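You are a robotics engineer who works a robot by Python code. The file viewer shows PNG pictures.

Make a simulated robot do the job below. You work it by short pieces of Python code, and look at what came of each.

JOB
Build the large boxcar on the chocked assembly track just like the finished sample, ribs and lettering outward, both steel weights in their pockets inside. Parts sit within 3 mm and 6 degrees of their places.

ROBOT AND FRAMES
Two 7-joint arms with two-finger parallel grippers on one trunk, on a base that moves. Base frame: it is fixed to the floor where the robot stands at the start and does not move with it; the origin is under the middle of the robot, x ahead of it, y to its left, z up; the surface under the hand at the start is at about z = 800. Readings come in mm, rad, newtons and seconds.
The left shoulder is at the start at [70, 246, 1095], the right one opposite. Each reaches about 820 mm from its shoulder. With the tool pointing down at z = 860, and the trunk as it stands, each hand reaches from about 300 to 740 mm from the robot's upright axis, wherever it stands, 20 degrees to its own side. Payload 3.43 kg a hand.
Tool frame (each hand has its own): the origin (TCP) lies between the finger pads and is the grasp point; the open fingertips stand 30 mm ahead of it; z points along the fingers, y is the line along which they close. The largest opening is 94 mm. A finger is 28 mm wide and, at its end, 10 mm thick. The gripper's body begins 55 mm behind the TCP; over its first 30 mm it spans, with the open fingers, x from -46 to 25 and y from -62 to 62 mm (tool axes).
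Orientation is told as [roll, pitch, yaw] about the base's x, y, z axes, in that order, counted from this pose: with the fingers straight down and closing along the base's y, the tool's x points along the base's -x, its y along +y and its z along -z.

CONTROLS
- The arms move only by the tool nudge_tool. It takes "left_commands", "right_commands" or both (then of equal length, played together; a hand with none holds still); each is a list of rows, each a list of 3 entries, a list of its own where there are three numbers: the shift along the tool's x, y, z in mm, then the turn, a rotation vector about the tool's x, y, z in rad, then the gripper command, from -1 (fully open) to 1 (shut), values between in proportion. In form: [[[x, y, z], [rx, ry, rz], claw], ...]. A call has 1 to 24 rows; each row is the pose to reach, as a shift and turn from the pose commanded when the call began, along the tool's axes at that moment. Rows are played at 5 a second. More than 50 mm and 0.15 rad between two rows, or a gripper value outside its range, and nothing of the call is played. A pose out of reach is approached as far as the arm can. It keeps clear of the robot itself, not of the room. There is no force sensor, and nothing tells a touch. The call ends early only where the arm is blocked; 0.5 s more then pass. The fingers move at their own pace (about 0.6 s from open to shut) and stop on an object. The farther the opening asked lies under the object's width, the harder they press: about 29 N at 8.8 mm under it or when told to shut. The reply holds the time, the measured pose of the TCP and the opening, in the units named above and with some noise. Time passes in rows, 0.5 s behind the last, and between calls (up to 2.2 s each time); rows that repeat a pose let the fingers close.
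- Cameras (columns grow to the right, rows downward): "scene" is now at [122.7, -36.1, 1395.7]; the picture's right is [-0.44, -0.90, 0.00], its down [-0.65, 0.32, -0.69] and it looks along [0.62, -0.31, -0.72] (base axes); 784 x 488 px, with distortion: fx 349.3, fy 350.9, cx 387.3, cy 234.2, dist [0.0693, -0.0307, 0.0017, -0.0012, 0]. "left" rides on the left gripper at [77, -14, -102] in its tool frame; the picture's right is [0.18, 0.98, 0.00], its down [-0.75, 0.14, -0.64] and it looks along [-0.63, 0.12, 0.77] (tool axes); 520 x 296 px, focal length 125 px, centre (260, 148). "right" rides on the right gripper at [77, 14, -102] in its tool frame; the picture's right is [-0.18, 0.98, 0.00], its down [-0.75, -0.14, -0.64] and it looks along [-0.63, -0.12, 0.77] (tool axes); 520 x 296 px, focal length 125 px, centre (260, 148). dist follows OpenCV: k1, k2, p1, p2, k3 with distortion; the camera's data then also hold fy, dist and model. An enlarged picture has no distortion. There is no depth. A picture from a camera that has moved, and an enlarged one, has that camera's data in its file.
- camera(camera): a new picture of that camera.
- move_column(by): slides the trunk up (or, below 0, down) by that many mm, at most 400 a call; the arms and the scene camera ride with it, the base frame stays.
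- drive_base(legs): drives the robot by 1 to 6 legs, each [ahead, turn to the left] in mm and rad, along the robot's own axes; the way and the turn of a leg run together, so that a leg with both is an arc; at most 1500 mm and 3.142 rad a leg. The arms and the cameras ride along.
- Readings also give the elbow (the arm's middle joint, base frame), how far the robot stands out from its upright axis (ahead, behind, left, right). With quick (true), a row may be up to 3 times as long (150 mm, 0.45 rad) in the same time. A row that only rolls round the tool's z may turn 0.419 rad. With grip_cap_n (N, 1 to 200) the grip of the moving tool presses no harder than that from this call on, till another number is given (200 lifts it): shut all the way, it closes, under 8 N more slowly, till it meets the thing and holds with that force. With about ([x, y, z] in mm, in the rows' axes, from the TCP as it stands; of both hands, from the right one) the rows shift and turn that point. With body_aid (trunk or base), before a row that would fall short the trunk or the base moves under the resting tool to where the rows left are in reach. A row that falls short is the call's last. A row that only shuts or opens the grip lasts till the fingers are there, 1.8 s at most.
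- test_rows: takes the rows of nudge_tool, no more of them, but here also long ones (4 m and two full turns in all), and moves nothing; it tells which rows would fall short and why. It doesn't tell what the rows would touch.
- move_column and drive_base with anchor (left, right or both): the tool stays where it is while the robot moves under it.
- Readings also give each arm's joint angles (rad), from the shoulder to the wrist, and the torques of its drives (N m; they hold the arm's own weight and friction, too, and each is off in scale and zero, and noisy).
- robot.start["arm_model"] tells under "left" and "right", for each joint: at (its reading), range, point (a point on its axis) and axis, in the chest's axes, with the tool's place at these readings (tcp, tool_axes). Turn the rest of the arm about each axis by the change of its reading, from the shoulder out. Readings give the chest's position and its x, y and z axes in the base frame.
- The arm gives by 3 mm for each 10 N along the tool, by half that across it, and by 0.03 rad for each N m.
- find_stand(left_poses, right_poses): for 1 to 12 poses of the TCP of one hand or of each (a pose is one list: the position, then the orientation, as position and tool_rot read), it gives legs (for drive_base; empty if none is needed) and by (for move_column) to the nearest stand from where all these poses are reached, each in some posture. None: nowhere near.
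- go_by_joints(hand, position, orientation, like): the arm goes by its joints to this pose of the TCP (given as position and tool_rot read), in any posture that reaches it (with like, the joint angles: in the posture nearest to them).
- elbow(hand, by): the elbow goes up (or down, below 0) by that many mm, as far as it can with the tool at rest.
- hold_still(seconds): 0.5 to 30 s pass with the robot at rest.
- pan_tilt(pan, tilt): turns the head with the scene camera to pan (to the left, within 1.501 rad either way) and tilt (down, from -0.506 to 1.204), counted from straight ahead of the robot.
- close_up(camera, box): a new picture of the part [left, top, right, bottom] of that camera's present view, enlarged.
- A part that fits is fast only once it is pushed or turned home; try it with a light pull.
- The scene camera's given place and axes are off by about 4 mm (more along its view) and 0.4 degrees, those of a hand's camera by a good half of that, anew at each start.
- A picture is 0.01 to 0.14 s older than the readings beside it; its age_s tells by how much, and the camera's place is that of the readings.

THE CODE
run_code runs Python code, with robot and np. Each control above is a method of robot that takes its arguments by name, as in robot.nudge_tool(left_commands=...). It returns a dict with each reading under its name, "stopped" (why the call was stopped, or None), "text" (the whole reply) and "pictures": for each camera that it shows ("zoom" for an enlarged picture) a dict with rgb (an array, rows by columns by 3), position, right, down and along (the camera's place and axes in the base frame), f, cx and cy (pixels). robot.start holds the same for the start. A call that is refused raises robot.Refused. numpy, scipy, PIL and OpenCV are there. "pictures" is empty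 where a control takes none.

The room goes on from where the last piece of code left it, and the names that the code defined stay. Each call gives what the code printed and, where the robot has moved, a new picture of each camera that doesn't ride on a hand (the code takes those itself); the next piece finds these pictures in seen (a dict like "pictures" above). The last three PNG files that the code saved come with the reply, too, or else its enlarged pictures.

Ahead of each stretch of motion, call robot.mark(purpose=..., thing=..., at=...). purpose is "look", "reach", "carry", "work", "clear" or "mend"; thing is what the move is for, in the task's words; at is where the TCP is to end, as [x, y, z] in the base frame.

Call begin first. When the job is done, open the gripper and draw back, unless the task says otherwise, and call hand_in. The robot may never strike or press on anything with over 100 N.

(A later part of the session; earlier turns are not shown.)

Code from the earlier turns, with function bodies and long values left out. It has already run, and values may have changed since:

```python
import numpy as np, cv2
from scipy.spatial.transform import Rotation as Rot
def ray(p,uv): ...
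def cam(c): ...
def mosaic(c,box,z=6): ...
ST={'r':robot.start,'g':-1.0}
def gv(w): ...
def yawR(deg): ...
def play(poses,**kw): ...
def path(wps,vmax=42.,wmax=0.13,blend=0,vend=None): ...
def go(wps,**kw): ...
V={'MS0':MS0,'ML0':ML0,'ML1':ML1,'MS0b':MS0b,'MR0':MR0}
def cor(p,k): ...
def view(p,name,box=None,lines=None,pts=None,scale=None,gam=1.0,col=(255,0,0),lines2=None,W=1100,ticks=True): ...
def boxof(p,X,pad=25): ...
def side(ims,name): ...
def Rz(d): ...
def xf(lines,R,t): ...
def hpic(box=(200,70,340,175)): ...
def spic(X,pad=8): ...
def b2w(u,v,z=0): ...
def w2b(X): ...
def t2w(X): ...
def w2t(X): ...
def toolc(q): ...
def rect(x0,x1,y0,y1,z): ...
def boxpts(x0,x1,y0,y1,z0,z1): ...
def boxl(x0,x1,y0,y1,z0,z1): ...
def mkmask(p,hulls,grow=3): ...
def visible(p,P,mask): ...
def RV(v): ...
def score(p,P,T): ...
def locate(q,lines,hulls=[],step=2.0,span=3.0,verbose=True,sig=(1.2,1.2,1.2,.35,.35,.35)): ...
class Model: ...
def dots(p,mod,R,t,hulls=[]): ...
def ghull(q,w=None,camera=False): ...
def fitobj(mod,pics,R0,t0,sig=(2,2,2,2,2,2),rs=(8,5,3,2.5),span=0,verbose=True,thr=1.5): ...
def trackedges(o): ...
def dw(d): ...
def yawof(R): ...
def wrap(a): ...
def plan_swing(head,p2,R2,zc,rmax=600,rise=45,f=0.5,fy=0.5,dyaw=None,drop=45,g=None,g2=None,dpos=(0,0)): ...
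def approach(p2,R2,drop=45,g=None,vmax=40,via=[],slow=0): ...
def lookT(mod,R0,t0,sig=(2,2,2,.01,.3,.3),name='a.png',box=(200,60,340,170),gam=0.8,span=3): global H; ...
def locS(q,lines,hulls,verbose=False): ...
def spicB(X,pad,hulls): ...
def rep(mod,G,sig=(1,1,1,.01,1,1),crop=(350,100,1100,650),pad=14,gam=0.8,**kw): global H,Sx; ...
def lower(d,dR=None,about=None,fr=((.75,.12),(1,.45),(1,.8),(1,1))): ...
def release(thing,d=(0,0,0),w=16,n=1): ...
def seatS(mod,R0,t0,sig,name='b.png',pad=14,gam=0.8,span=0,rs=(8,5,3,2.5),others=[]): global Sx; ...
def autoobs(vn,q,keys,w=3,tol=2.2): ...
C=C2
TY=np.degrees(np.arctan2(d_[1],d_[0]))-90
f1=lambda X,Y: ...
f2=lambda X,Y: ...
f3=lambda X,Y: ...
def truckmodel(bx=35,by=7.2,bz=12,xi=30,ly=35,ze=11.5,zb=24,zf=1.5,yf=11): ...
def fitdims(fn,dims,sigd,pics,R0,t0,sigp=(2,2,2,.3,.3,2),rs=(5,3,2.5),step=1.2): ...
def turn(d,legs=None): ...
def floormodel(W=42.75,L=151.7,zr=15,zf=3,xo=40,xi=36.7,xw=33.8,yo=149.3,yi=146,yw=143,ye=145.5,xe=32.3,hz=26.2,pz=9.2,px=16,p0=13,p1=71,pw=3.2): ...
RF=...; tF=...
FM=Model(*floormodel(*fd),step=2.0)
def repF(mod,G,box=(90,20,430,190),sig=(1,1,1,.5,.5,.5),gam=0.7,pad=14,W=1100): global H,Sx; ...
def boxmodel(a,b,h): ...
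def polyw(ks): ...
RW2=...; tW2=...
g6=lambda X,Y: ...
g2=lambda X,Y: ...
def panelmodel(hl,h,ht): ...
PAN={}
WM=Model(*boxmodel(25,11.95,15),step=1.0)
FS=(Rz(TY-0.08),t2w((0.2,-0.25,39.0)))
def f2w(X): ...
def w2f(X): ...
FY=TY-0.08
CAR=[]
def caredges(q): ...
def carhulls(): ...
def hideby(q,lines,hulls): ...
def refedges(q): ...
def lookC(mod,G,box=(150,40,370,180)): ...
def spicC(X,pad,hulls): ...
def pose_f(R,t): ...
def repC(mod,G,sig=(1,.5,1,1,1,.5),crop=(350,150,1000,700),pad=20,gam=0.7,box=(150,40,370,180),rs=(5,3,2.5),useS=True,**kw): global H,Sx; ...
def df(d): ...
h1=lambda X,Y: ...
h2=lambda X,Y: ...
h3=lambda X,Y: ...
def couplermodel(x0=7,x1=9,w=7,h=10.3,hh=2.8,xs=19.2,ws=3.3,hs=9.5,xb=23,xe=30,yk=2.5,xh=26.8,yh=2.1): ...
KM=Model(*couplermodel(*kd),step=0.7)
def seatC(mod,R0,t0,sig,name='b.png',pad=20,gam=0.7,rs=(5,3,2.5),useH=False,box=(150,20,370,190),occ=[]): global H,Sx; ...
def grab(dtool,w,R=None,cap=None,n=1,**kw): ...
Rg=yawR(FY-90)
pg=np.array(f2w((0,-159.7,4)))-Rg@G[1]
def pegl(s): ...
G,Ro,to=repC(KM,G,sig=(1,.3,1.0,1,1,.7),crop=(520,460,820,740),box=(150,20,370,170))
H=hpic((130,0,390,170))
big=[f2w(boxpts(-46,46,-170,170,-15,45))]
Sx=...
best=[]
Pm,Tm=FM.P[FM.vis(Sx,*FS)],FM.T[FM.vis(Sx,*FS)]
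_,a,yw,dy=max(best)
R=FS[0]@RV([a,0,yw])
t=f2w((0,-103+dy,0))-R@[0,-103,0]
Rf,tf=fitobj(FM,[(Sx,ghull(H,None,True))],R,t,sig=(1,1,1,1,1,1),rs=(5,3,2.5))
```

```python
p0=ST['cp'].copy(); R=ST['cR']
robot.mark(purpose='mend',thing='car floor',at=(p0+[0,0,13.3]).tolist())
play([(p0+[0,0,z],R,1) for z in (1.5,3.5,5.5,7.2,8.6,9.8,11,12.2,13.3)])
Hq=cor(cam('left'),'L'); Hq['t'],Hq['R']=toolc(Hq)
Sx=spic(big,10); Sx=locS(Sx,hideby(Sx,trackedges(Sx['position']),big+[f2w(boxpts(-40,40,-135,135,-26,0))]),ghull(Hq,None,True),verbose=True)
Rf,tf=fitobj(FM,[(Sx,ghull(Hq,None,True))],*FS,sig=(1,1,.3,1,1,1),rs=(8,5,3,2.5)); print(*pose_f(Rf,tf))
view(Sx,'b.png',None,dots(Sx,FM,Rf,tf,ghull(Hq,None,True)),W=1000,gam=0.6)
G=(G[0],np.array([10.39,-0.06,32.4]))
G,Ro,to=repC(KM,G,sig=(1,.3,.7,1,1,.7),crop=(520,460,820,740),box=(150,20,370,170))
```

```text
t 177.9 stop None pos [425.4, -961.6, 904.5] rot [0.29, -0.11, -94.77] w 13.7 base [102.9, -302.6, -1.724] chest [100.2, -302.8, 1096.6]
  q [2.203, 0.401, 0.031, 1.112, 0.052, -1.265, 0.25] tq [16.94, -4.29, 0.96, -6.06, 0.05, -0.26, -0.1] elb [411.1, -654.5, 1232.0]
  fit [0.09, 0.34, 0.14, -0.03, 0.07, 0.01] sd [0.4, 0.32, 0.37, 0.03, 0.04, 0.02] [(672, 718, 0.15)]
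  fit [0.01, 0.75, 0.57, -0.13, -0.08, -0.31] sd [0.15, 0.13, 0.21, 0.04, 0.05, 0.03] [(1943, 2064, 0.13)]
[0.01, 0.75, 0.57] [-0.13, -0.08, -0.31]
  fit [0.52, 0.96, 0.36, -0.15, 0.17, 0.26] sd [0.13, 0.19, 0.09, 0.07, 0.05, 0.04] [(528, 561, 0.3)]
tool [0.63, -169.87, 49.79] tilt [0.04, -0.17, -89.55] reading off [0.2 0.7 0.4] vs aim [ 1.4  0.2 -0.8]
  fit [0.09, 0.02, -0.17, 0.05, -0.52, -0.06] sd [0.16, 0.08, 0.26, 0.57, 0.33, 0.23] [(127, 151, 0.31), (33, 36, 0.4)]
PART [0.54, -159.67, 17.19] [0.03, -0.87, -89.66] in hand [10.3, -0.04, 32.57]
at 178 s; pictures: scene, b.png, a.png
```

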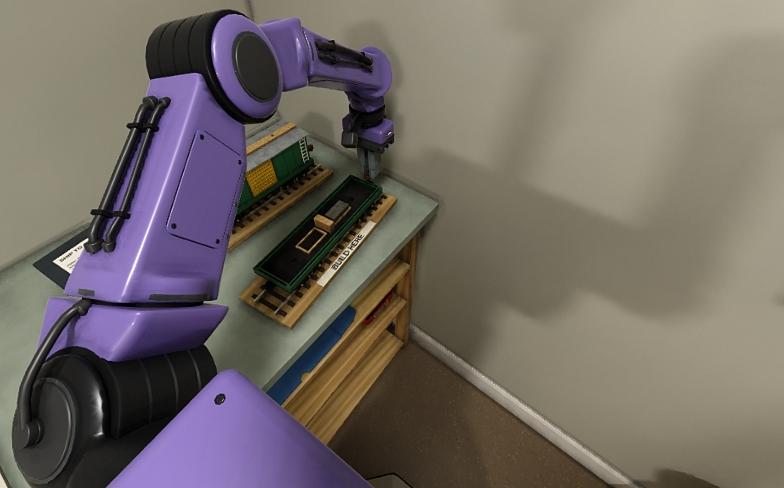

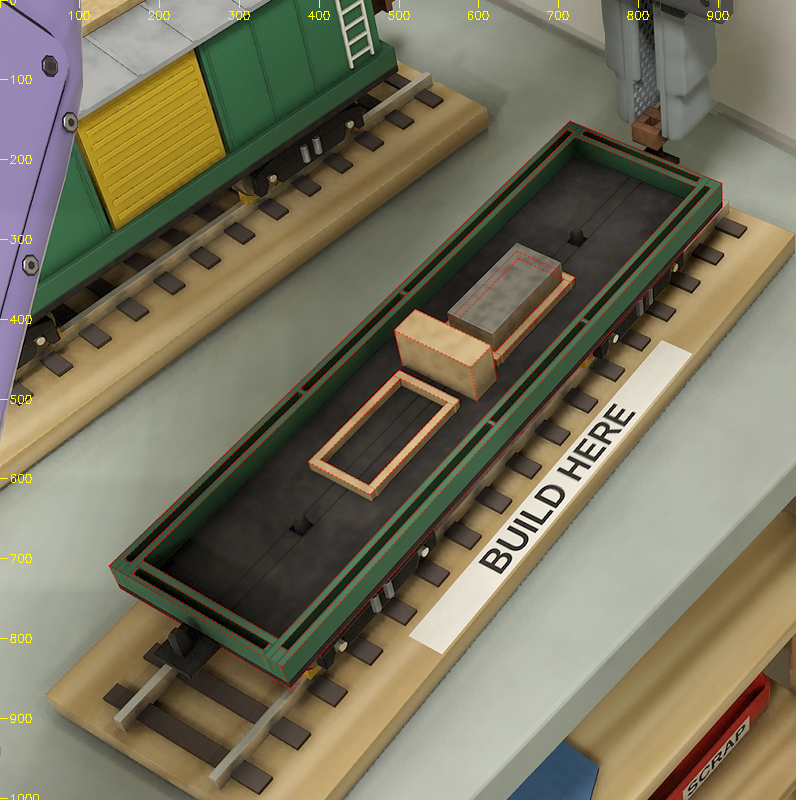

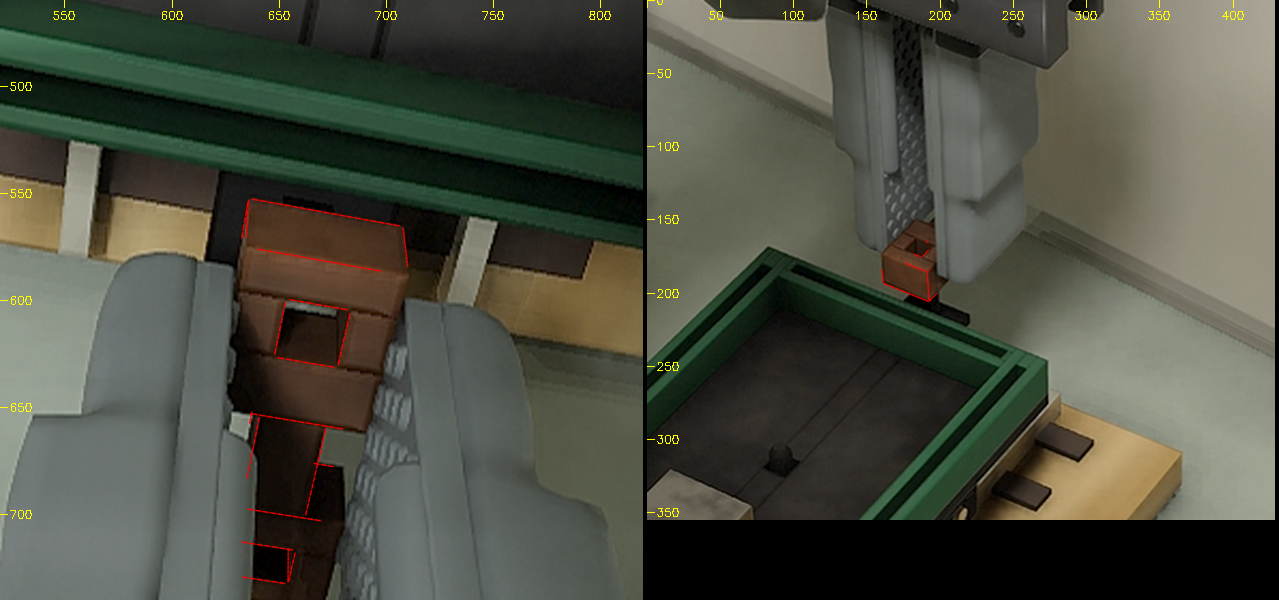

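```python
def refloor(Hraw,Sraw,hullsH,hullsS):
    global FS,FY,CAR
    tr=lambda q:hideby(q,trackedges(q['position']),[f2w(boxpts(-45,45,-154,154,-26,16)),f2w(boxpts(-10,10,-192,192,0,18))]+carhulls())
    Sq=locS(Sraw,tr(Sraw),hullsS)
    Hq=locate(Hraw,tr(Hraw),hullsH,span=2) if Hraw is not None else None
    pics=[(Sq,hullsS+carhulls())]+([(Hq,hullsH+ghull(Hq)+carhulls())] if Hq is not None else [])
    R,t=fitobj(FM,pics,*FS,sig=(1,1,.05,.03,.03,.5),rs=(5,3,2.5))
    CAR=[(m_,R@FS[0].T@R_,R@FS[0].T@(t_-FS[1])+t) for m_,R_,t_ in CAR]
    FS=(R,t); FY=np.degrees(Rot.from_matrix(R).as_euler('xyz')[2]); print('floor on track',w2t(t).round(2).tolist(),round(FY-TY,2))
Sraw=spic(big,10)
refloor(None,Sraw,[],ghull(H,None,True)+KM.hulls(Ro,to))
def pegmodel(yc,hw,z1,ht,z2,zt,ye):
    ln=[[(a*hw,yc+b*hw,zt),(a*hw,yc+b*hw,z1),(a*ht,yc+b*ht,z2)] for a in (-1,1) for b in (-1,1)]+[rect(-ht,ht,yc-ht,yc+ht,z2),rect(-hw,hw,yc-hw,yc+hw,zt),[(-9,152,zt),(-9,ye,zt),(9,ye,zt),(9,152,zt)],[(-9,152,0),(-9,ye,0),(9,ye,0),(9,152,0)]]
    so=[np.vstack([boxpts(-hw,hw,yc-hw,yc+hw,zt,z1),boxpts(-ht,ht,yc-ht,yc+ht,z1,z2)]),boxpts(-9,9,150,ye,0,zt),boxpts(-43,43,140,151.4,0,15)]
    return ln,so
Sq=locS(Sraw,refedges(Sraw),ghull(H,None,True)+carhulls())
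ims=[]
for q,R,t in [(C['MS2'],RF,tF),(C['MS5'],RF,tF),(C['ML0'],RF,tF),(C['ML1'],RF,tF),(Sq,FS[0],FS[1]),(C['MS5'],RF@Rz(180),tF)]:
    M=Model(*pegmodel(159.7,2.5,13.5,1.2,17.5,4,167),0.5)
    ims.append(view(q,None,boxof(q,[np.array(s)@R.T+t for s in M.solids[:2]],4),dots(q,M,R,t),W=380,gam=0.35))
side(ims[:3],'a.png'); side(ims[3:],'b.png')
```

```text
fit [0.32, 0.55, 0.09, -0.1, -0.06, -0.29] sd [0.04, 0.05, 0.05, 0.02, 0.02, 0.02] [(1828, 1916, 0.19)]
floor on track [0.52, 0.3, 39.09] -0.37
at 178 s; pictures: a.png, b.png
```

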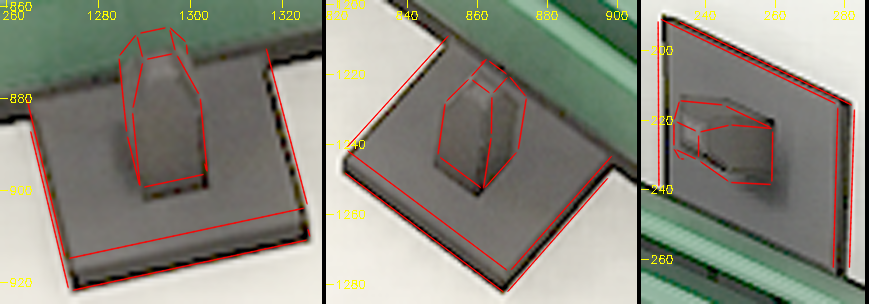

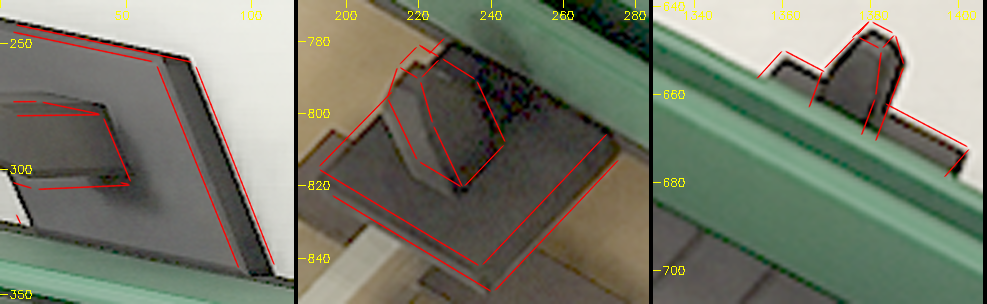

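```python
RFi=RF
pics=[(C[k],[]) for k in ['MS2','MS5','ML0','ML1','MS9']]
_,_,pd_=fitdims(pegmodel,[159.5,2.5,13,1.2,16.5,3,166.6],[1,.3,1.5,.4,1,.5,.7],pics,RF,tF,sigp=(.01,.01,.01,.01,.01,.01),rs=(3,2.5,2),step=0.6)
PM=Model(*pegmodel(*pd_),0.5)
ims=[]
for q,R,t in [(C['MS2'],RF,tF),(C['MS5'],RF,tF),(C['ML0'],RF,tF),(C['ML1'],RF,tF),(C['MS5'],RF@Rz(180),tF)]:
    ims.append(view(q,None,boxof(q,[np.array(s)@R.T+t for s in PM.solids[:2]],4),dots(q,PM,R,t),W=380,gam=0.35))
side(ims,'b.png')
G,Ro,to=repC(KM,G,sig=(1,.3,.7,1,1,.7),crop=(560,500,780,700),box=(150,0,370,170),gam=0.45)
view(H,'c.png',(590,620,750,780),dots(H,PM,FS[0]@Rz(180),FS[1],ghull(H)+KM.hulls(Ro,to)),lines2=dots(H,KM,Ro,to,ghull(H)),W=800,gam=0.4);
```

```text
fit [-0.0, 0.0, 0.0, 0.01, -0.0, 0.01, 160.45, 2.48, 12.54, 1.51, 17.2, 3.16, 167.34] sd [0.01, 0.01, 0.01, 0.01, 0.01, 0.01, 0.05, 0.03, 0.67, 0.14, 0.36, 0.07, 0.04] [(183, 220, 0.3), (168, 216, 0.24), (160, 217, 0.53), (123, 140, 0.31), (167, 216, 0.28)]
  fit [-0.74, 1.42, 0.55, -0.11, -0.18, 0.1] sd [0.11, 0.23, 0.11, 0.09, 0.04, 0.03] [(574, 637, 0.23)]
tool [0.54, -170.04, 49.6] tilt [0.34, -0.0, -89.41] reading off [-0.4  1.2  0.6] vs aim [ 0.8  0.7 -0.6]
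  fit [-0.04, -0.0, 0.06, 0.02, -0.08, -0.01] sd [0.15, 0.08, 0.26, 0.58, 0.33, 0.25] [(128, 151, 0.31), (35, 39, 0.42)]
PART [0.59, -159.71, 17.09] [0.34, -0.78, -89.54] in hand [10.33, -0.04, 32.51]
at 178 s; pictures: b.png, a.png, c.png
```

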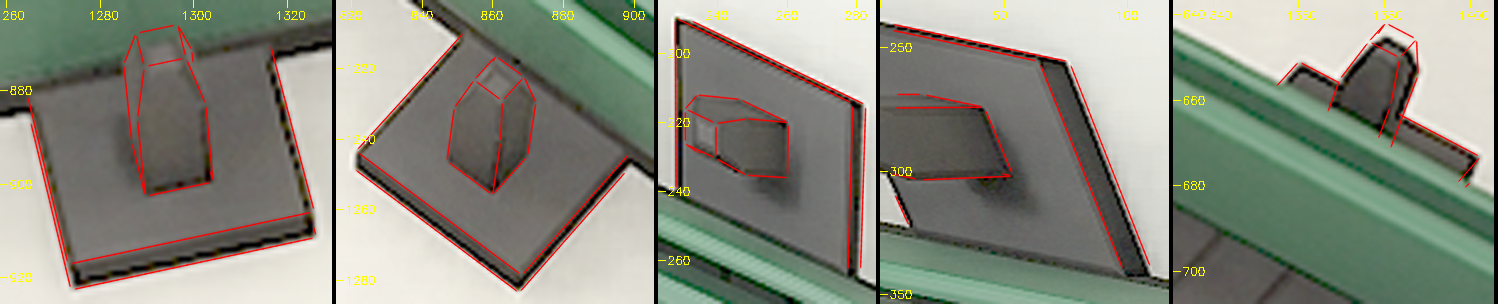

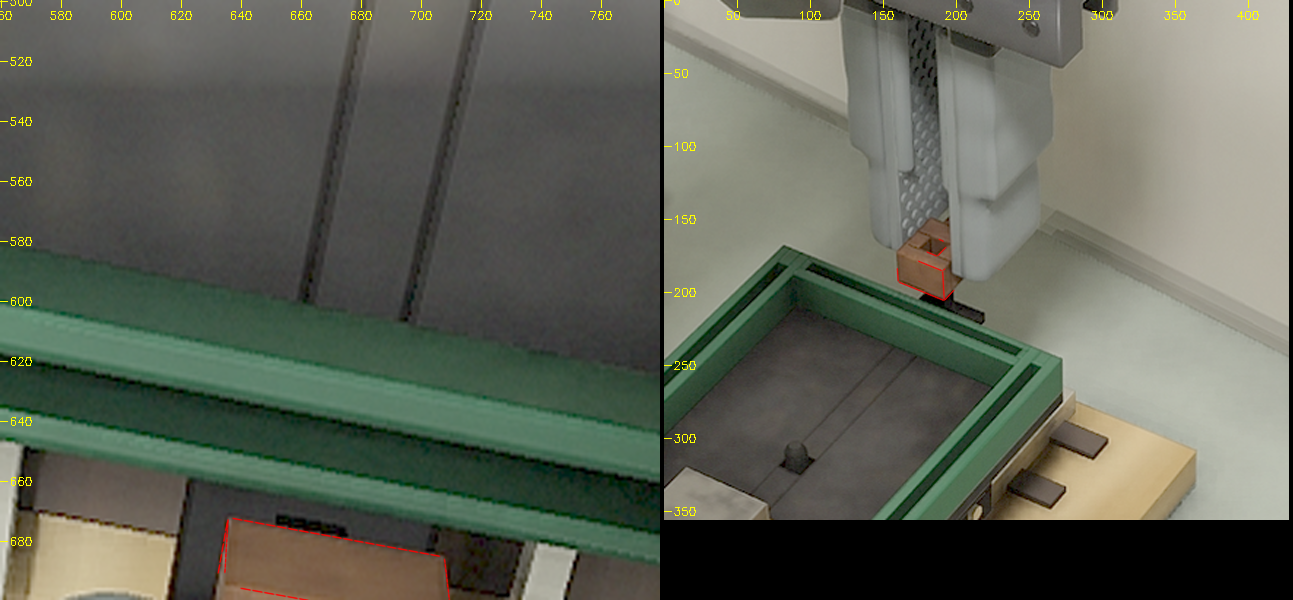

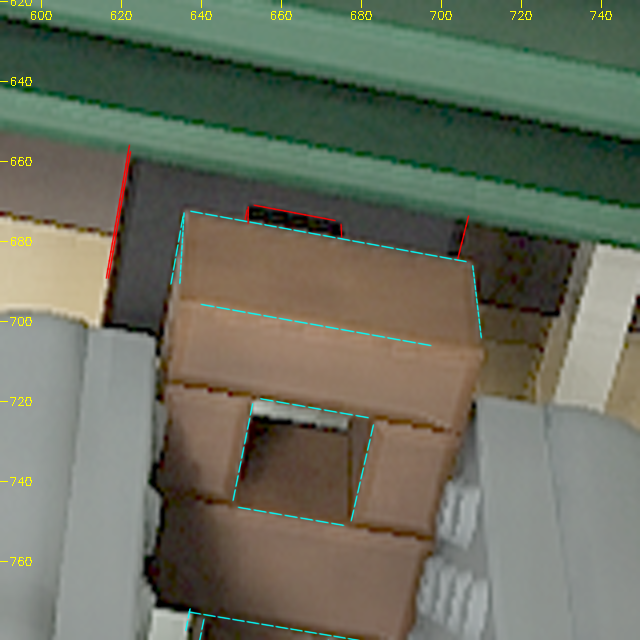

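```python
PEGY=160.42
robot.mark(purpose='carry',thing='first coupler',at=(ST['cp']+[0,0,-14]).tolist())
lower(df((-0.55,-0.7,-2.0)),fr=((1,.3),(1,1)))
G,Ro,to=repC(KM,G,sig=(.3,.2,.3,.5,.5,.5),crop=(560,620,780,820),box=(150,0,370,170),gam=0.45)
```

```text
t 178.7 stop None pos [424.6, -962.8, 903.2] rot [0.29, 0.0, -94.77] w 13.7 base [102.9, -302.6, -1.724] chest [100.2, -302.4, 1096.6]
  q [2.196, 0.4, 0.033, 1.107, 0.054, -1.264, 0.248] tq [16.97, -4.55, 0.97, -6.19, 0.02, -0.13, -0.1] elb [407.8, -653.6, 1227.5]
  fit [-1.08, 1.35, 0.74, -0.15, -0.14, 0.14] sd [0.11, 0.23, 0.11, 0.09, 0.04, 0.03] [(572, 628, 0.23)]
tool [-0.0, -170.55, 47.36] tilt [0.35, 0.06, -89.42] reading off [-0.8  1.1  0.7] vs aim [ 0.8  0.9 -0.9]
  fit [0.04, -0.01, -0.01, -0.04, 0.04, 0.04] sd [0.12, 0.07, 0.2, 0.4, 0.29, 0.23] [(126, 151, 0.35), (33, 37, 0.68)]
PART [0.04, -160.22, 14.85] [0.31, -0.67, -89.52] in hand [10.29, -0.05, 32.52]
at 179 s; pictures: scene, a.png
```

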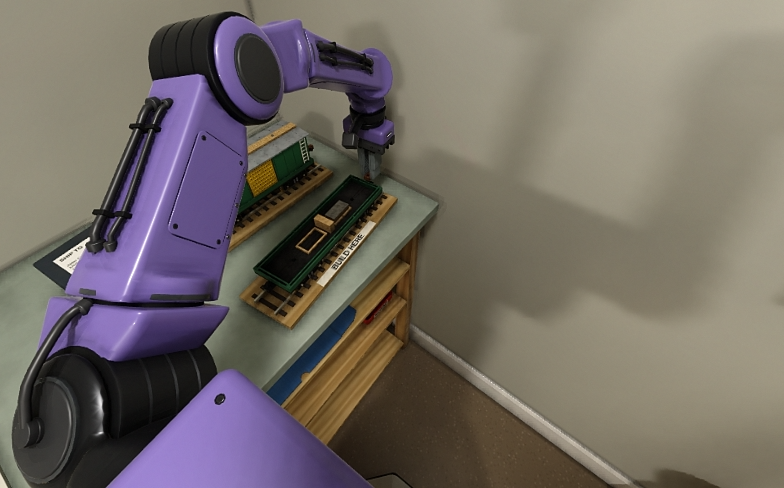

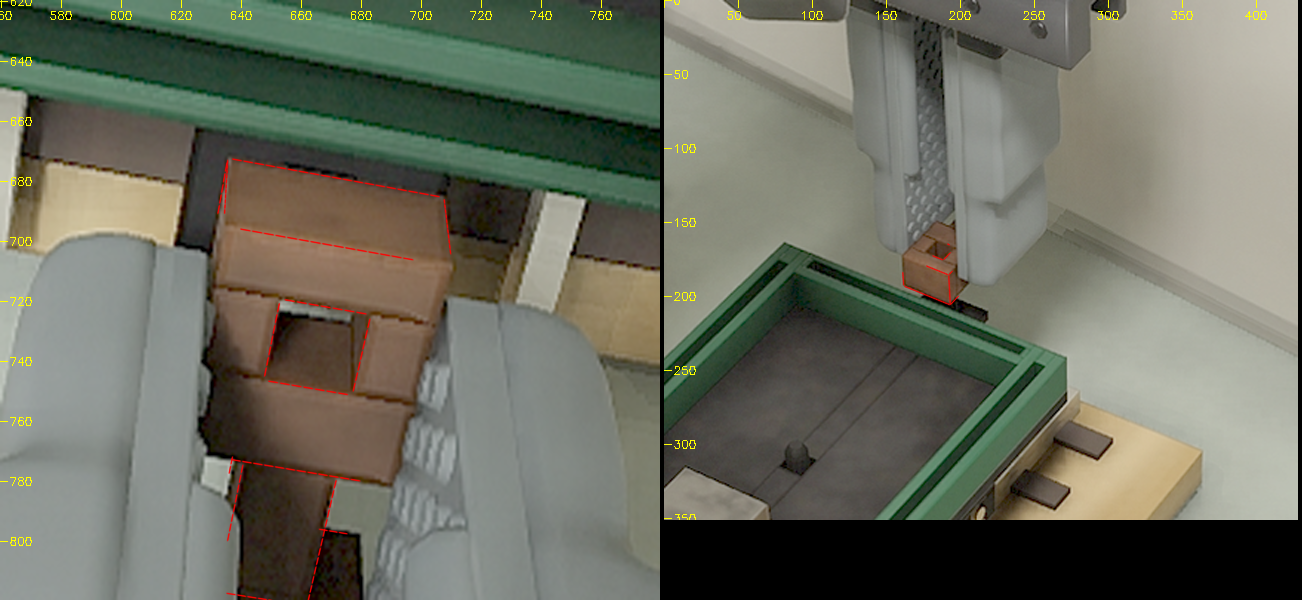

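```python
def level():
    Hq=cor(cam('left'),'L'); Hq['t'],Hq['R']=toolc(Hq)
    q=spic([f2w(boxpts(-46,46,60,170,-39,25)),t2w([(-62,190,0),(62,190,0),(-62,60,0)])],6)
    q=locS(q,hideby(q,trackedges(q['position']),[f2w(boxpts(-46,46,-170,170,-26,25))]+carhulls()),ghull(Hq,None,True))
    P=FM.P[FM.vis(q,*FS)];T=FM.T[FM.vis(q,*FS)]; v=visible(q,f2w(P),mkmask(q,carhulls()+ghull(Hq,None,True))); P,T=P[v],T[v]
    s=[(score(q,(P@RV([a,0,0]).T+[0,0,103*np.radians(a)])@FS[0].T+FS[1],T@FS[0].T),round(a,2)) for a in np.arange(-1,5,0.1)]
    print('floor pitch',max(s)[1])
lower(df((0,-0.2,-3.3)),fr=((1,.4),(1,1)))
level()
G,Ro,to=repC(KM,G,sig=(.3,.2,.3,.5,.5,.5),crop=(560,620,780,820),box=(150,0,370,170),gam=0.45)
```

```text
t 179.6 stop None pos [423.7, -962.4, 899.4] rot [0.29, -0.11, -94.77] w 13.7 base [102.9, -302.6, -1.724] chest [100.2, -302.6, 1096.6]
  q [2.189, 0.4, 0.033, 1.105, 0.052, -1.255, 0.244] tq [16.96, -4.28, 0.82, -5.49, -0.02, -0.14, -0.12] elb [408.2, -653.7, 1224.9]
floor pitch -0.0
  fit [-0.82, 1.97, -1.02, -0.08, -0.26, 0.12] sd [0.1, 0.22, 0.11, 0.09, 0.04, 0.03] [(557, 606, 0.25)]
tool [0.01, -170.95, 43.59] tilt [0.34, 0.05, -89.42] reading off [-0.4  1.8 -1. ] vs aim [ 0.8  0.7 -1.3]
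  fit [-0.01, -0.04, -0.12, -0.13, -0.11, 0.12] sd [0.13, 0.07, 0.21, 0.42, 0.27, 0.23] [(114, 150, 0.47), (31, 39, 0.72)]
PART [0.0, -160.61, 10.96] [0.18, -0.8, -89.39] in hand [10.31, -0.09, 32.64]
at 180 s; pictures: scene, a.png
```

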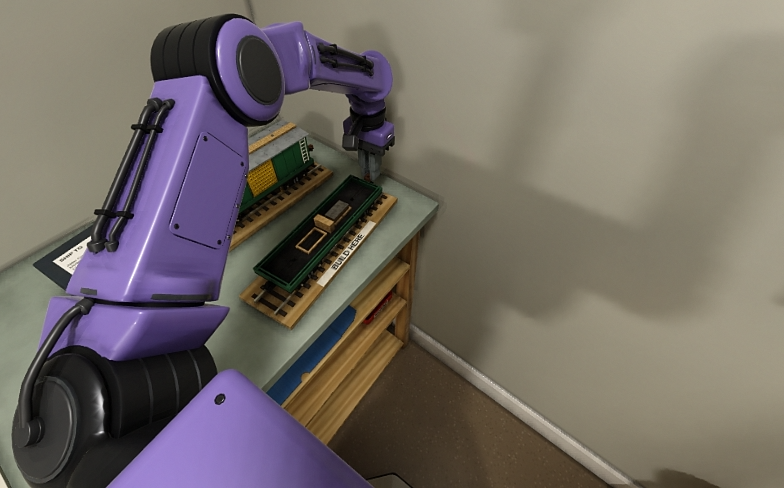

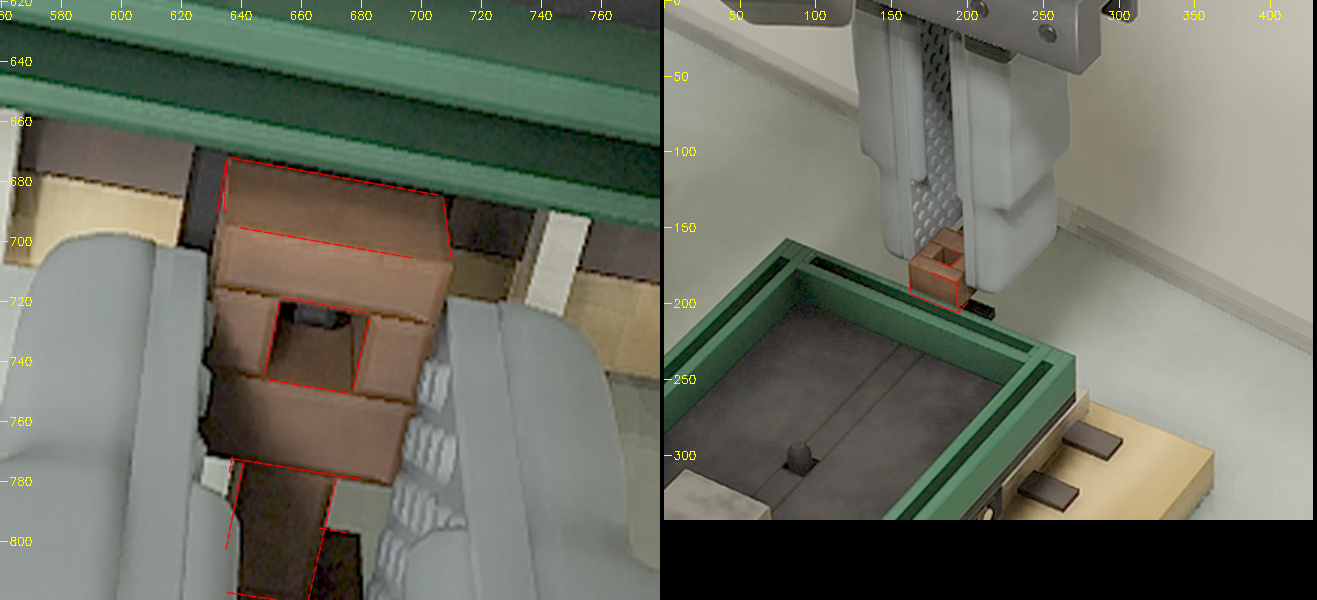

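```python
lower(df((0,0.15,-6.9)),fr=((1,.3),(1,.7),(1,1)))
level()
G,Ro,to=repC(KM,G,sig=(.3,.2,.3,.5,.5,.5),crop=(560,620,780,820),box=(150,0,370,170),gam=0.45)
```

```text
t 180.5 stop None pos [423.8, -962.8, 893.7] rot [0.29, -0.11, -94.77] w 13.7 base [102.9, -302.6, -1.724] chest [100.2, -302.6, 1096.6]
  q [2.18, 0.4, 0.033, 1.108, 0.047, -1.239, 0.241] tq [17.76, -5.06, 0.57, -5.44, -0.01, -0.23, -0.11] elb [409.9, -656.6, 1222.4]
floor pitch -0.0
  fit [-0.41, 0.84, 0.6, -0.02, -0.25, -0.01] sd [0.1, 0.21, 0.1, 0.08, 0.04, 0.03] [(541, 570, 0.26)]
tool [-0.33, -170.65, 37.78] tilt [0.32, 0.06, -89.39] reading off [0.  0.8 0.6] vs aim [ 0.4  0.8 -0.2]
  fit [0.09, -0.0, 0.01, -0.08, 0.08, 0.01] sd [0.14, 0.09, 0.22, 0.44, 0.27, 0.26] [(99, 151, 0.41), (15, 38, 0.29)]
PART [-0.35, -160.4, 5.17] [0.08, -0.71, -89.34] in hand [10.22, -0.09, 32.63]
at 180 s; pictures: scene, a.png
```

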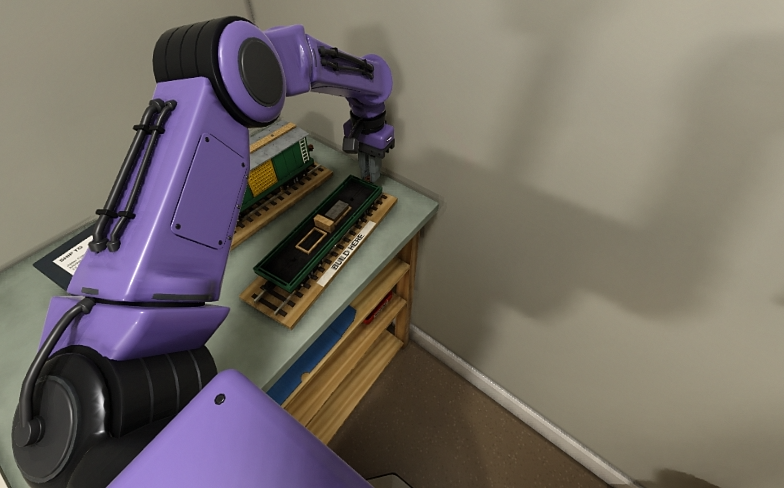

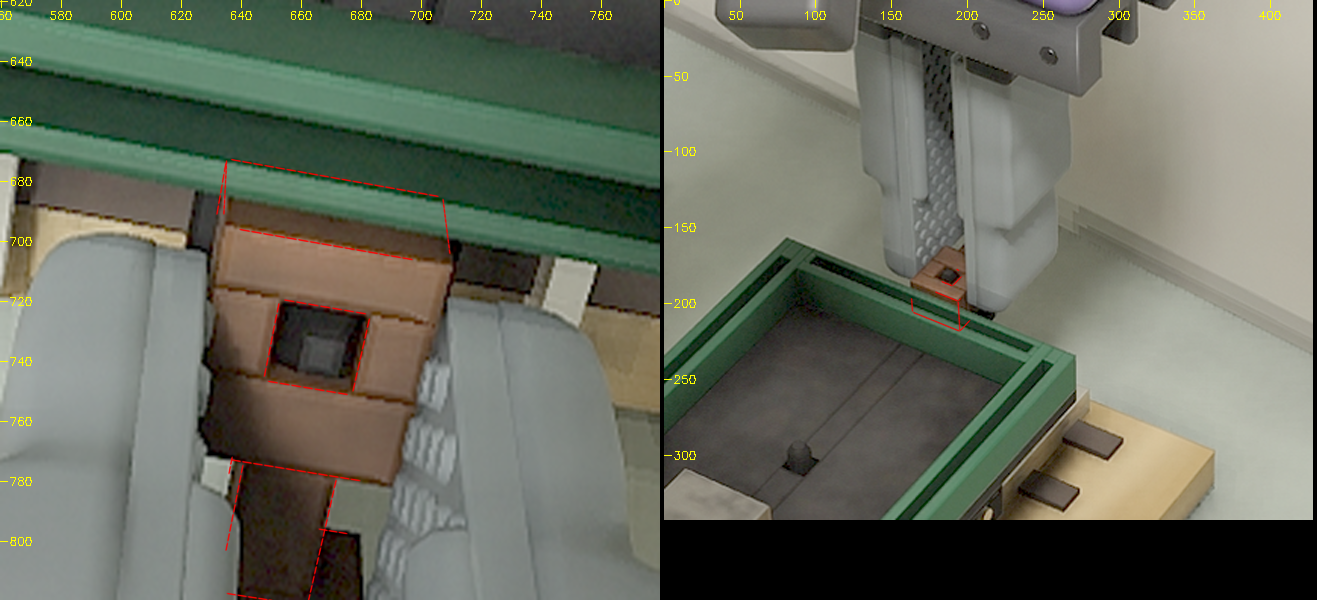

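```python
lower(df((0.2,0,-1.8)),fr=((1,.5),(1,1)))
level()
G,Ro,to=repC(KM,G,sig=(.3,.2,.3,.5,.5,.5),crop=(560,620,780,820),box=(150,0,370,170),gam=0.45)
q=C['ML1']
for uv in [(738,700),(720,757),(688,760),(672,830),(640,890),(604,957),(1062,742),(1085,820),(1120,830),(1140,890),(1165,960),(1192,1030)]:
    v=ray(q,uv)[0]@q['R']; o_=(q['position']-q['t'])@q['R']
    print(uv,[(o_+v*(x-o_[0])/v[0]).round(1).tolist() for x in (14,10,5)])
```

```text
t 181.2 stop None pos [424.0, -963.9, 892.7] rot [0.29, 0.0, -94.77] w 13.7 base [102.9, -302.6, -1.724] chest [100.2, -302.5, 1096.6]
  q [2.173, 0.4, 0.035, 1.105, 0.047, -1.237, 0.239] tq [16.96, -4.42, 0.82, -5.83, -0.02, -0.16, -0.1] elb [409.1, -657.4, 1222.8]
floor pitch -0.0
  fit [-0.11, 1.25, -0.32, 0.04, -0.23, 0.01] sd [0.09, 0.2, 0.1, 0.08, 0.04, 0.03] [(529, 558, 0.24)]
tool [-0.26, -170.74, 35.66] tilt [0.33, 0.12, -89.41] reading off [ 0.3  1.3 -0.3] vs aim [ 0.3  0.8 -0.6]
  fit [-0.1, 0.02, 0.15, -0.03, 0.13, -0.09] sd [0.14, 0.09, 0.22, 0.44, 0.26, 0.26] [(96, 151, 0.29), (14, 37, 1.01)]
PART [-0.25, -160.35, 3.21] [0.07, -0.52, -89.46] in hand [10.32, -0.08, 32.48]
(738, 700) [[14.0, -30.5, 18.3], [10.0, -31.6, 26.0], [5.0, -32.9, 35.6]]
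(720, 757) [[14.0, -30.1, -1.2], [10.0, -31.1, 5.2], [5.0, -32.4, 13.3]]
(688, 760) [[14.0, -34.5, -3.6], [10.0, -35.8, 2.8], [5.0, -37.4, 10.7]]
(672, 830) [[14.0, -32.7, -21.4], [10.0, -34.0, -16.2], [5.0, -35.5, -9.7]]
(640, 890) [[14.0, -33.6, -34.1], [10.0, -34.9, -29.7], [5.0, -36.5, -24.2]]
(604, 957) [[14.0, -34.4, -45.6], [10.0, -35.8, -42.0], [5.0, -37.4, -37.4]]
(1062, 742) [[14.0, 29.6, 23.8], [10.0, 32.4, 31.8], [5.0, 35.8, 41.9]]
(1085, 820) [[14.0, 29.1, -2.3], [10.0, 31.8, 4.1], [5.0, 35.2, 12.1]]
(1120, 830) [[14.0, 34.8, -3.6], [10.0, 37.9, 2.7], [5.0, 41.7, 10.6]]
(1140, 890) [[14.0, 34.3, -18.9], [10.0, 37.3, -13.6], [5.0, 41.1, -6.9]]
(1165, 960) [[14.0, 34.1, -33.4], [10.0, 37.1, -28.9], [5.0, 40.9, -23.4]]
(1192, 1030) [[14.0, 34.2, -45.1], [10.0, 37.2, -41.4], [5.0, 41.0, -36.8]]
at 181 s; pictures: scene, a.png
```

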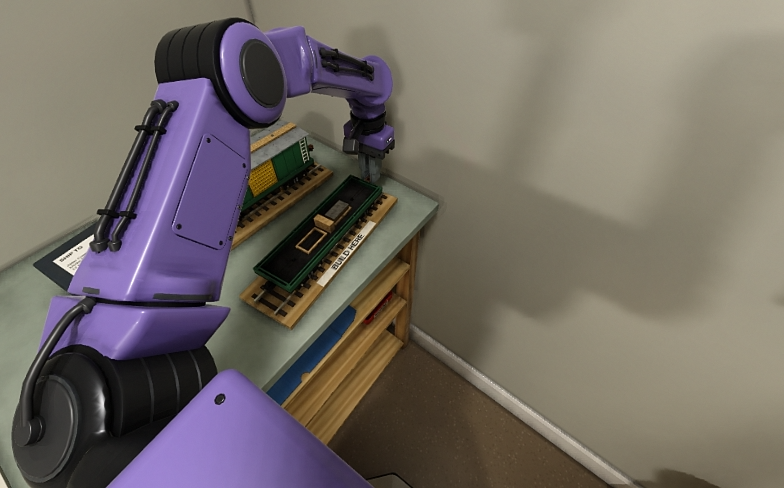

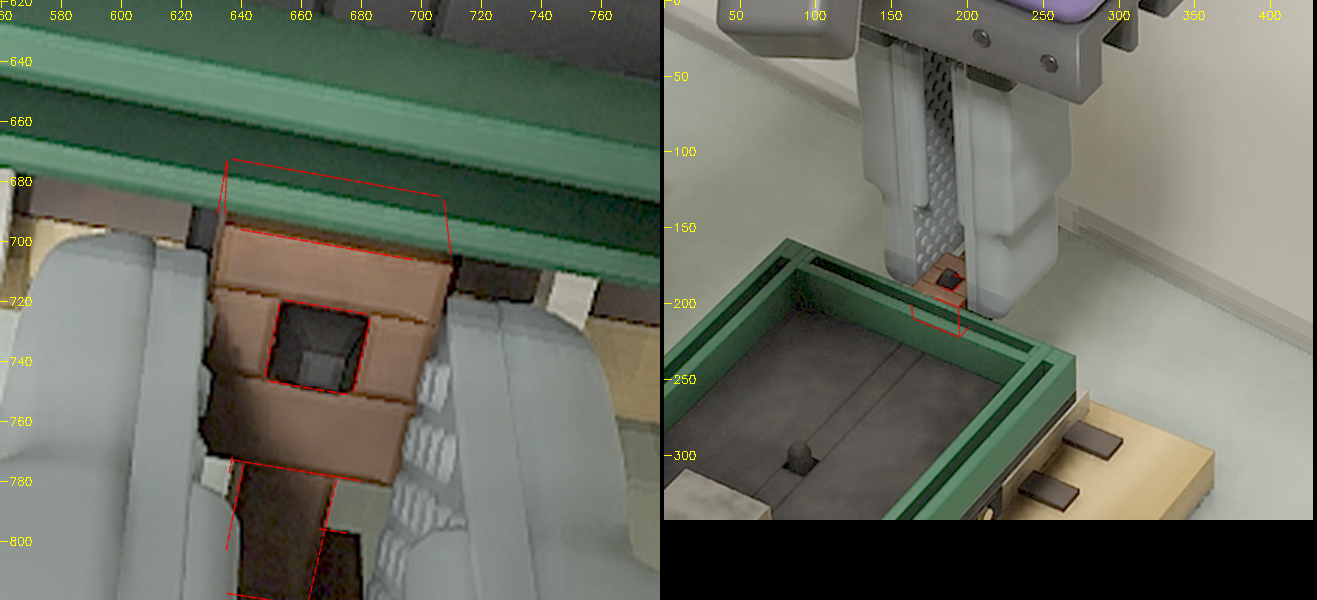

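```python
release('first coupler',w=24)
W2Y=-87.0; Rg=yawR(W2Y); pg=tW2+[0,0,37.5]
w1,d=plan_swing(-32,pg,Rg,1000,rise=60,g=gv(32),rmax=720,f=0.55)
robot.mark(purpose='reach',thing='second steel weight',at=pg.tolist())
go(w1,blend=0.8)
KT=Model([l for l in KM.lines if l[:,2].min()>9],KM.solids,0.7)
R,t=seatC(KT,FS[0]@Rz(-90),f2w((0,-PEGY,3.2)),(.4,.4,.5,2,3,3),gam=0.5,rs=(3,2.5,2),occ=[f2w(boxpts(-43,43,-151.4,-140,0,15))]); CAR.append((KM,R,t))
```

```text
t 181.7 stop None pos [424.1, -964.1, 892.4] rot [0.29, 0.0, -94.77] w 23.7 base [102.9, -302.6, -1.724] chest [100.2, -302.5, 1096.6]
  q [2.171, 0.4, 0.035, 1.103, 0.049, -1.237, 0.239] tq [17.2, -4.45, 0.79, -5.88, 0.03, -0.19, -0.08] elb [409.1, -657.4, 1222.8]
robot frame: from [605.9 417.5 892.3] mid [ 459.8  554.1 1000. ] to [383.8 718.2 849.3] yaw 3 by -46 turn 54.4
t 184.2 stop None pos [580.6, -840.4, 997.4] rot [-0.34, 0.17, -118.32] w 31.9 base [102.9, -302.6, -1.724] chest [100.2, -302.6, 1096.4]
  q [2.833, 0.73, -0.264, 1.445, -0.201, -1.422, -0.241] tq [9.94, -12.33, 3.3, -5.25, -0.01, -0.22, -0.07] elb [519.9, -524.5, 1290.3]
  fit [0.03, 0.03, 0.06, 0.31, 3.96, 0.07] sd [0.28, 0.23, 0.29, 0.81, 0.51, 0.51] [(178, 187, 0.17)]
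SEAT [0.03, -160.45, 3.26] [0.31, 3.96, -89.92]
at 184 s; pictures: scene, b.png
```

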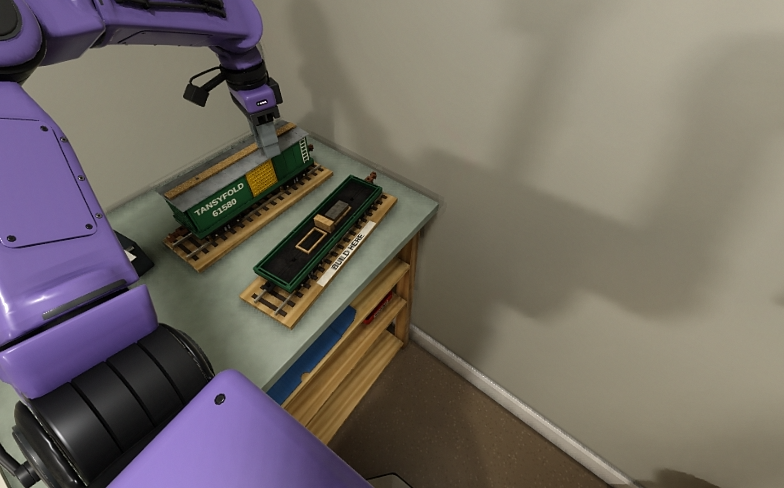

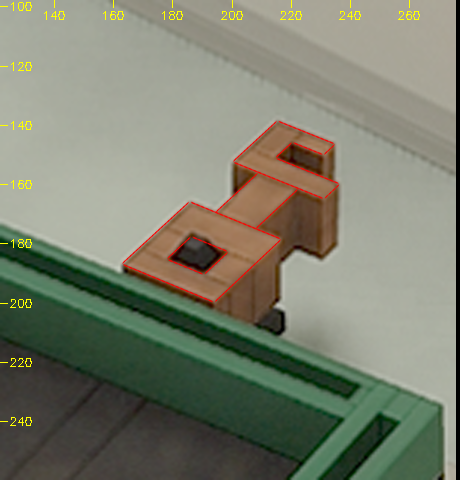

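```python
turn(d)
approach(pg+b2w(-2.5,0,42),Rg,drop=45,slow=3,vmax=38)
H=hpic((130,0,400,200)); H['w']=32
PM_={k:Model(*panelmodel(*PAN[k][2]),step=2.0) for k in PAN}
def panelhulls(skip=[]): return [h for k in PAN if k not in skip for h in PM_[k].hulls(*PAN[k][:2])]
view(H,'a.png',None,dots(H,WM,RW2,tW2,ghull(H)),lines2=[l for k in PAN for l in dots(H,PM_[k],*PAN[k][:2],ghull(H))],W=1400,gam=0.7);
```

```text
t 187.2 stop None pos [819.9, -236.0, 998.0] rot [-0.4, 0.17, -64.86] w 31.9 base [97.0, -298.5, -0.788] chest [100.1, -302.7, 1096.4]
  q [2.833, 0.73, -0.265, 1.443, -0.201, -1.422, -0.243] tq [9.87, -12.33, 3.43, -5.22, -0.01, -0.23, -0.07] elb [529.0, -105.4, 1287.8]
  bench u,v [ 161.3 -275. ] heading -33.01
  reading - aim [ 2.9  1.3 -2. ]
t 189.9 stop None pos [874.7, -54.0, 891.4] rot [0.06, -0.11, -87.2] w 31.9 base [97.0, -298.5, -0.788] chest [100.2, -302.2, 1096.8]
  q [2.679, 1.004, -0.513, 1.105, -0.159, -1.281, -1.141] tq [7.66, -15.12, 2.43, -5.63, 0.0, -0.23, -0.09] elb [564.0, -62.2, 1212.1]
at 190 s; pictures: scene, a.png
```

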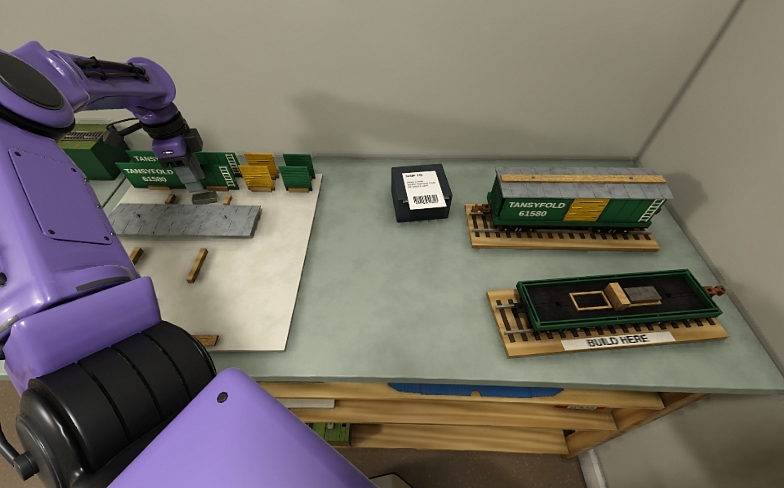

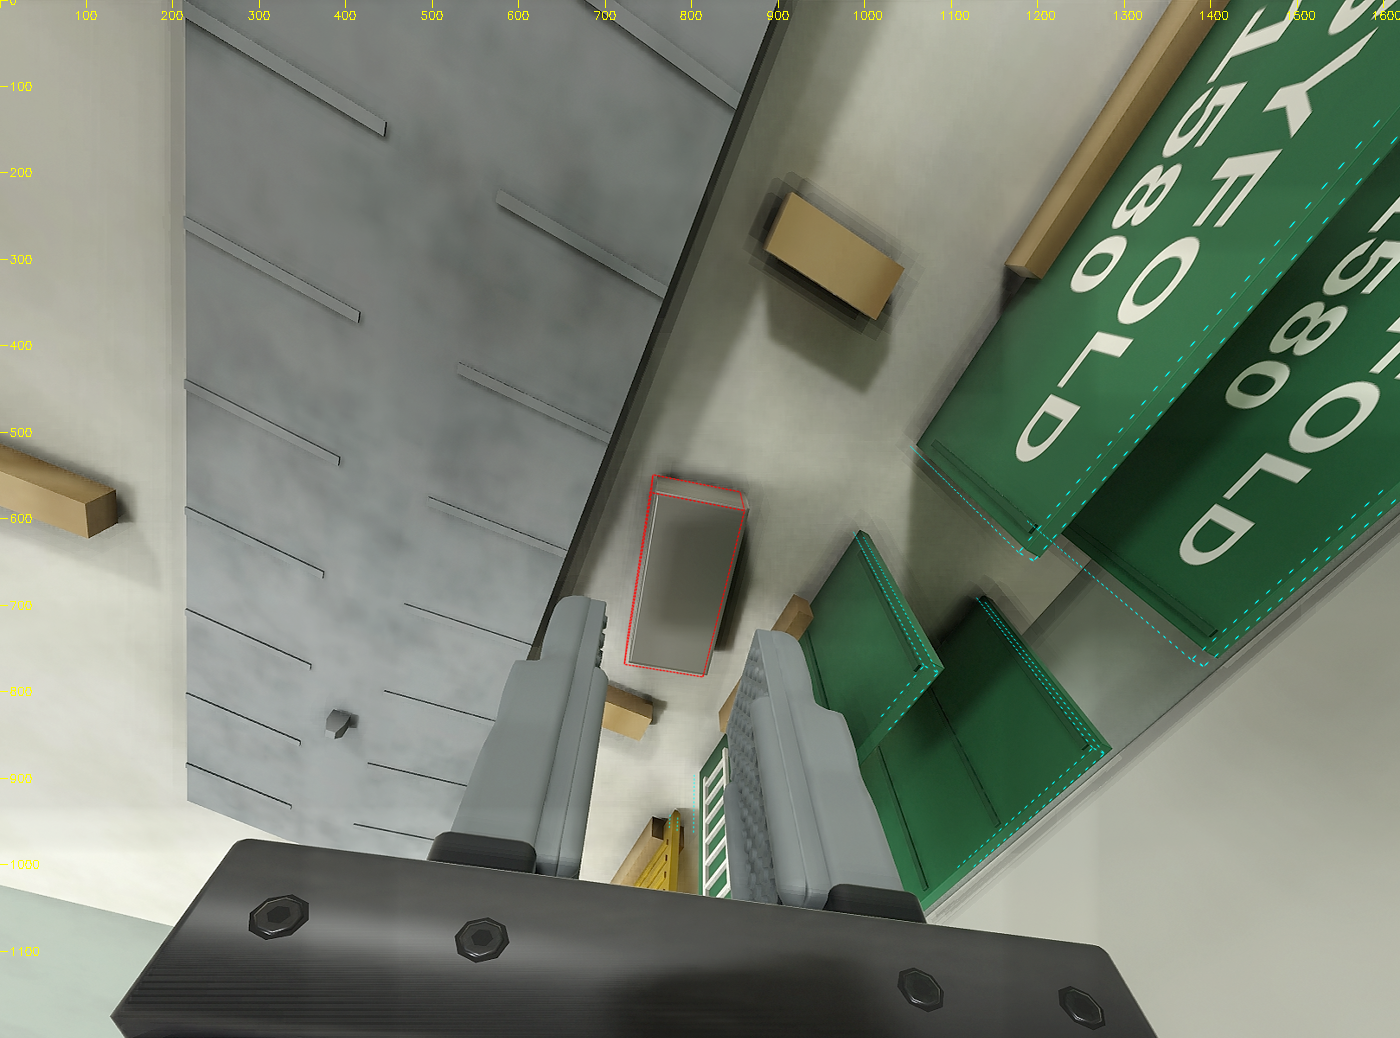

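```python
R,t=fitobj(WM,[(H,ghull(H))],Rz(W2Y),tW2,sig=(2,2,1,.3,.3,.7),span=3,rs=(5,3,2.5)); g=H['R'].T@(t-H['t']); print('weight in tool',g,np.degrees(Rot.from_matrix(R).as_euler('xyz')),w2b(t-tW2),'tool',w2b(H['t']))
RW2n,tW2n=R,t
R,t=fitobj(PM_['L1'],[(H,ghull(H))],*PAN['L1'][:2],sig=(2,2,.5,.1,.7,.2),span=3,rs=(5,3,2.5)); print('L1 top front',w2b(t+R@[-1.5,0,76]))
Hf=mosaic('left',[330,0,520,200],z=4); view(Hf,'a.png',W=800,gam=0.7)
MS10=mosaic('scene',[105,145,325,260]); V['MS10']=MS10; view(MS10,'b.png',W=1200,gam=0.7);
```

```text
fit [0.23, 1.41, -1.42, -0.04, 0.06, -0.18] sd [0.15, 0.06, 0.32, 0.23, 0.23, 0.14] [(192, 259, 0.28)]
weight in tool [ 0.9  3.4 80.9] [ -0.    0.1 -87.2] [ 1.4  0.1 -1.4] tool [865.7 129.4 891.3]
  fit [1.51, 1.27, -0.32, -0.01, -0.6, 0.07] sd [0.28, 0.2, 0.44, 0.09, 0.25, 0.15] [(76, 103, 0.64)]
L1 top front [903.6 115.9 887.4]
at 190 s; pictures: a.png, b.png
```

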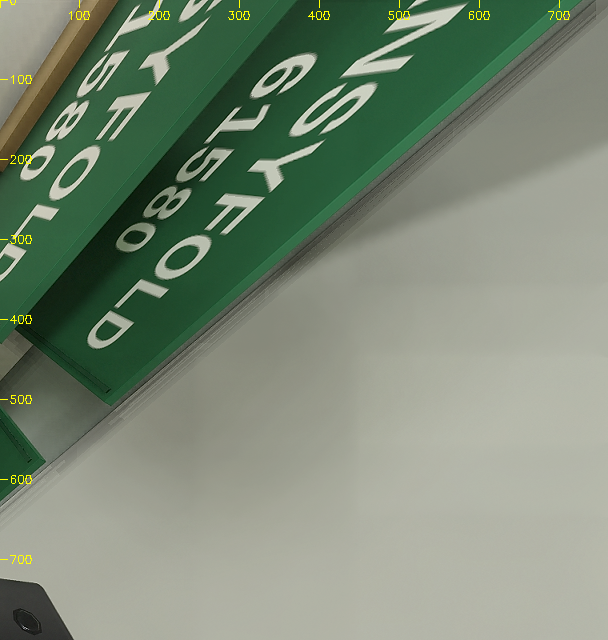

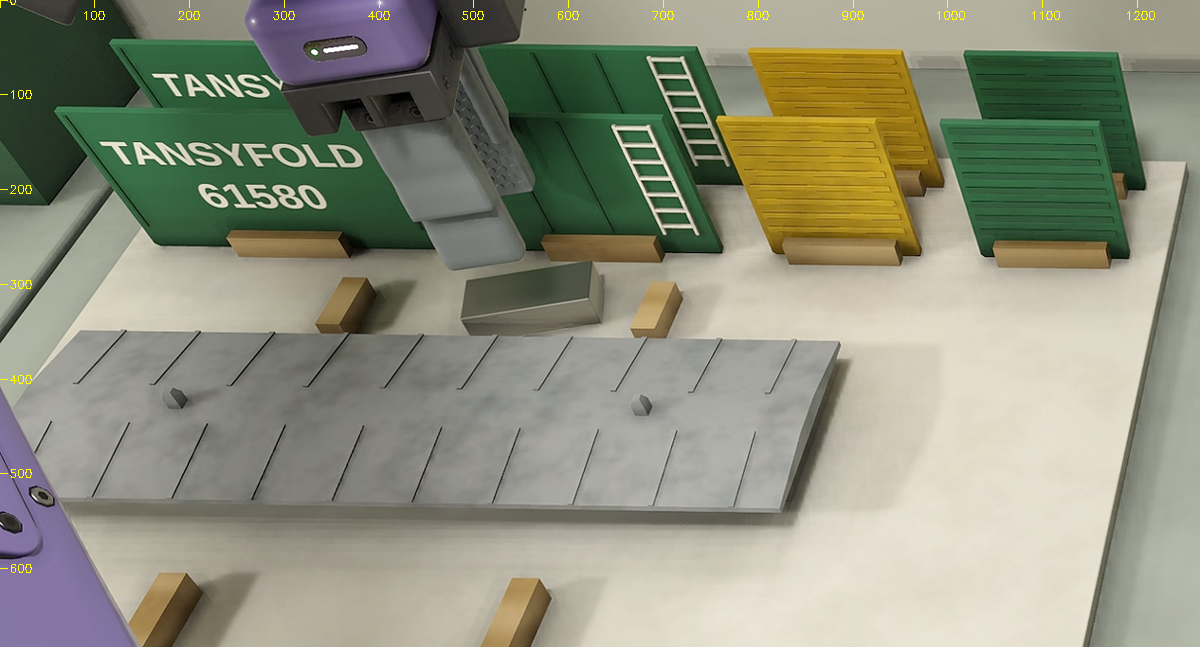

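```python
p=ST['cp']+ST['cR']@np.array([0.8,1.8,42.3])
ps=path([(p+[0,0,25],Rg,None),(p+[0,0,2],Rg,None)],vmax=22,blend=0.4)+[(p,Rg,ST['g'])]
play(ps)
G=lookT(WM,RW2n,tW2,sig=(2,2,1.0,.3,.3,.5),box=(190,50,350,170),gam=0.8)
```

```text
t 191.3 stop None pos [875.5, -51.4, 849.0] rot [-0.06, -0.11, -87.2] w 31.9 base [97.0, -298.5, -0.788] chest [100.3, -302.2, 1096.8]
  q [2.545, 1.065, -0.426, 1.065, -0.188, -1.21, -1.173] tq [7.71, -14.15, 2.29, -5.41, -0.01, -0.12, -0.13] elb [575.0, -62.1, 1187.3]
  fit [0.26, 0.29, -0.65, 0.12, 0.27, 0.34] sd [0.24, 0.05, 0.35, 0.22, 0.24, 0.11] [(161, 231, 0.45)]
part in tool [-0.56, 0.69, 37.69] yaw off 0.34 tool vs aim [ 0.2 -1.2 -0.2] [0.05, 0.06, -87.07]
at 191 s; pictures: scene, a.png
```

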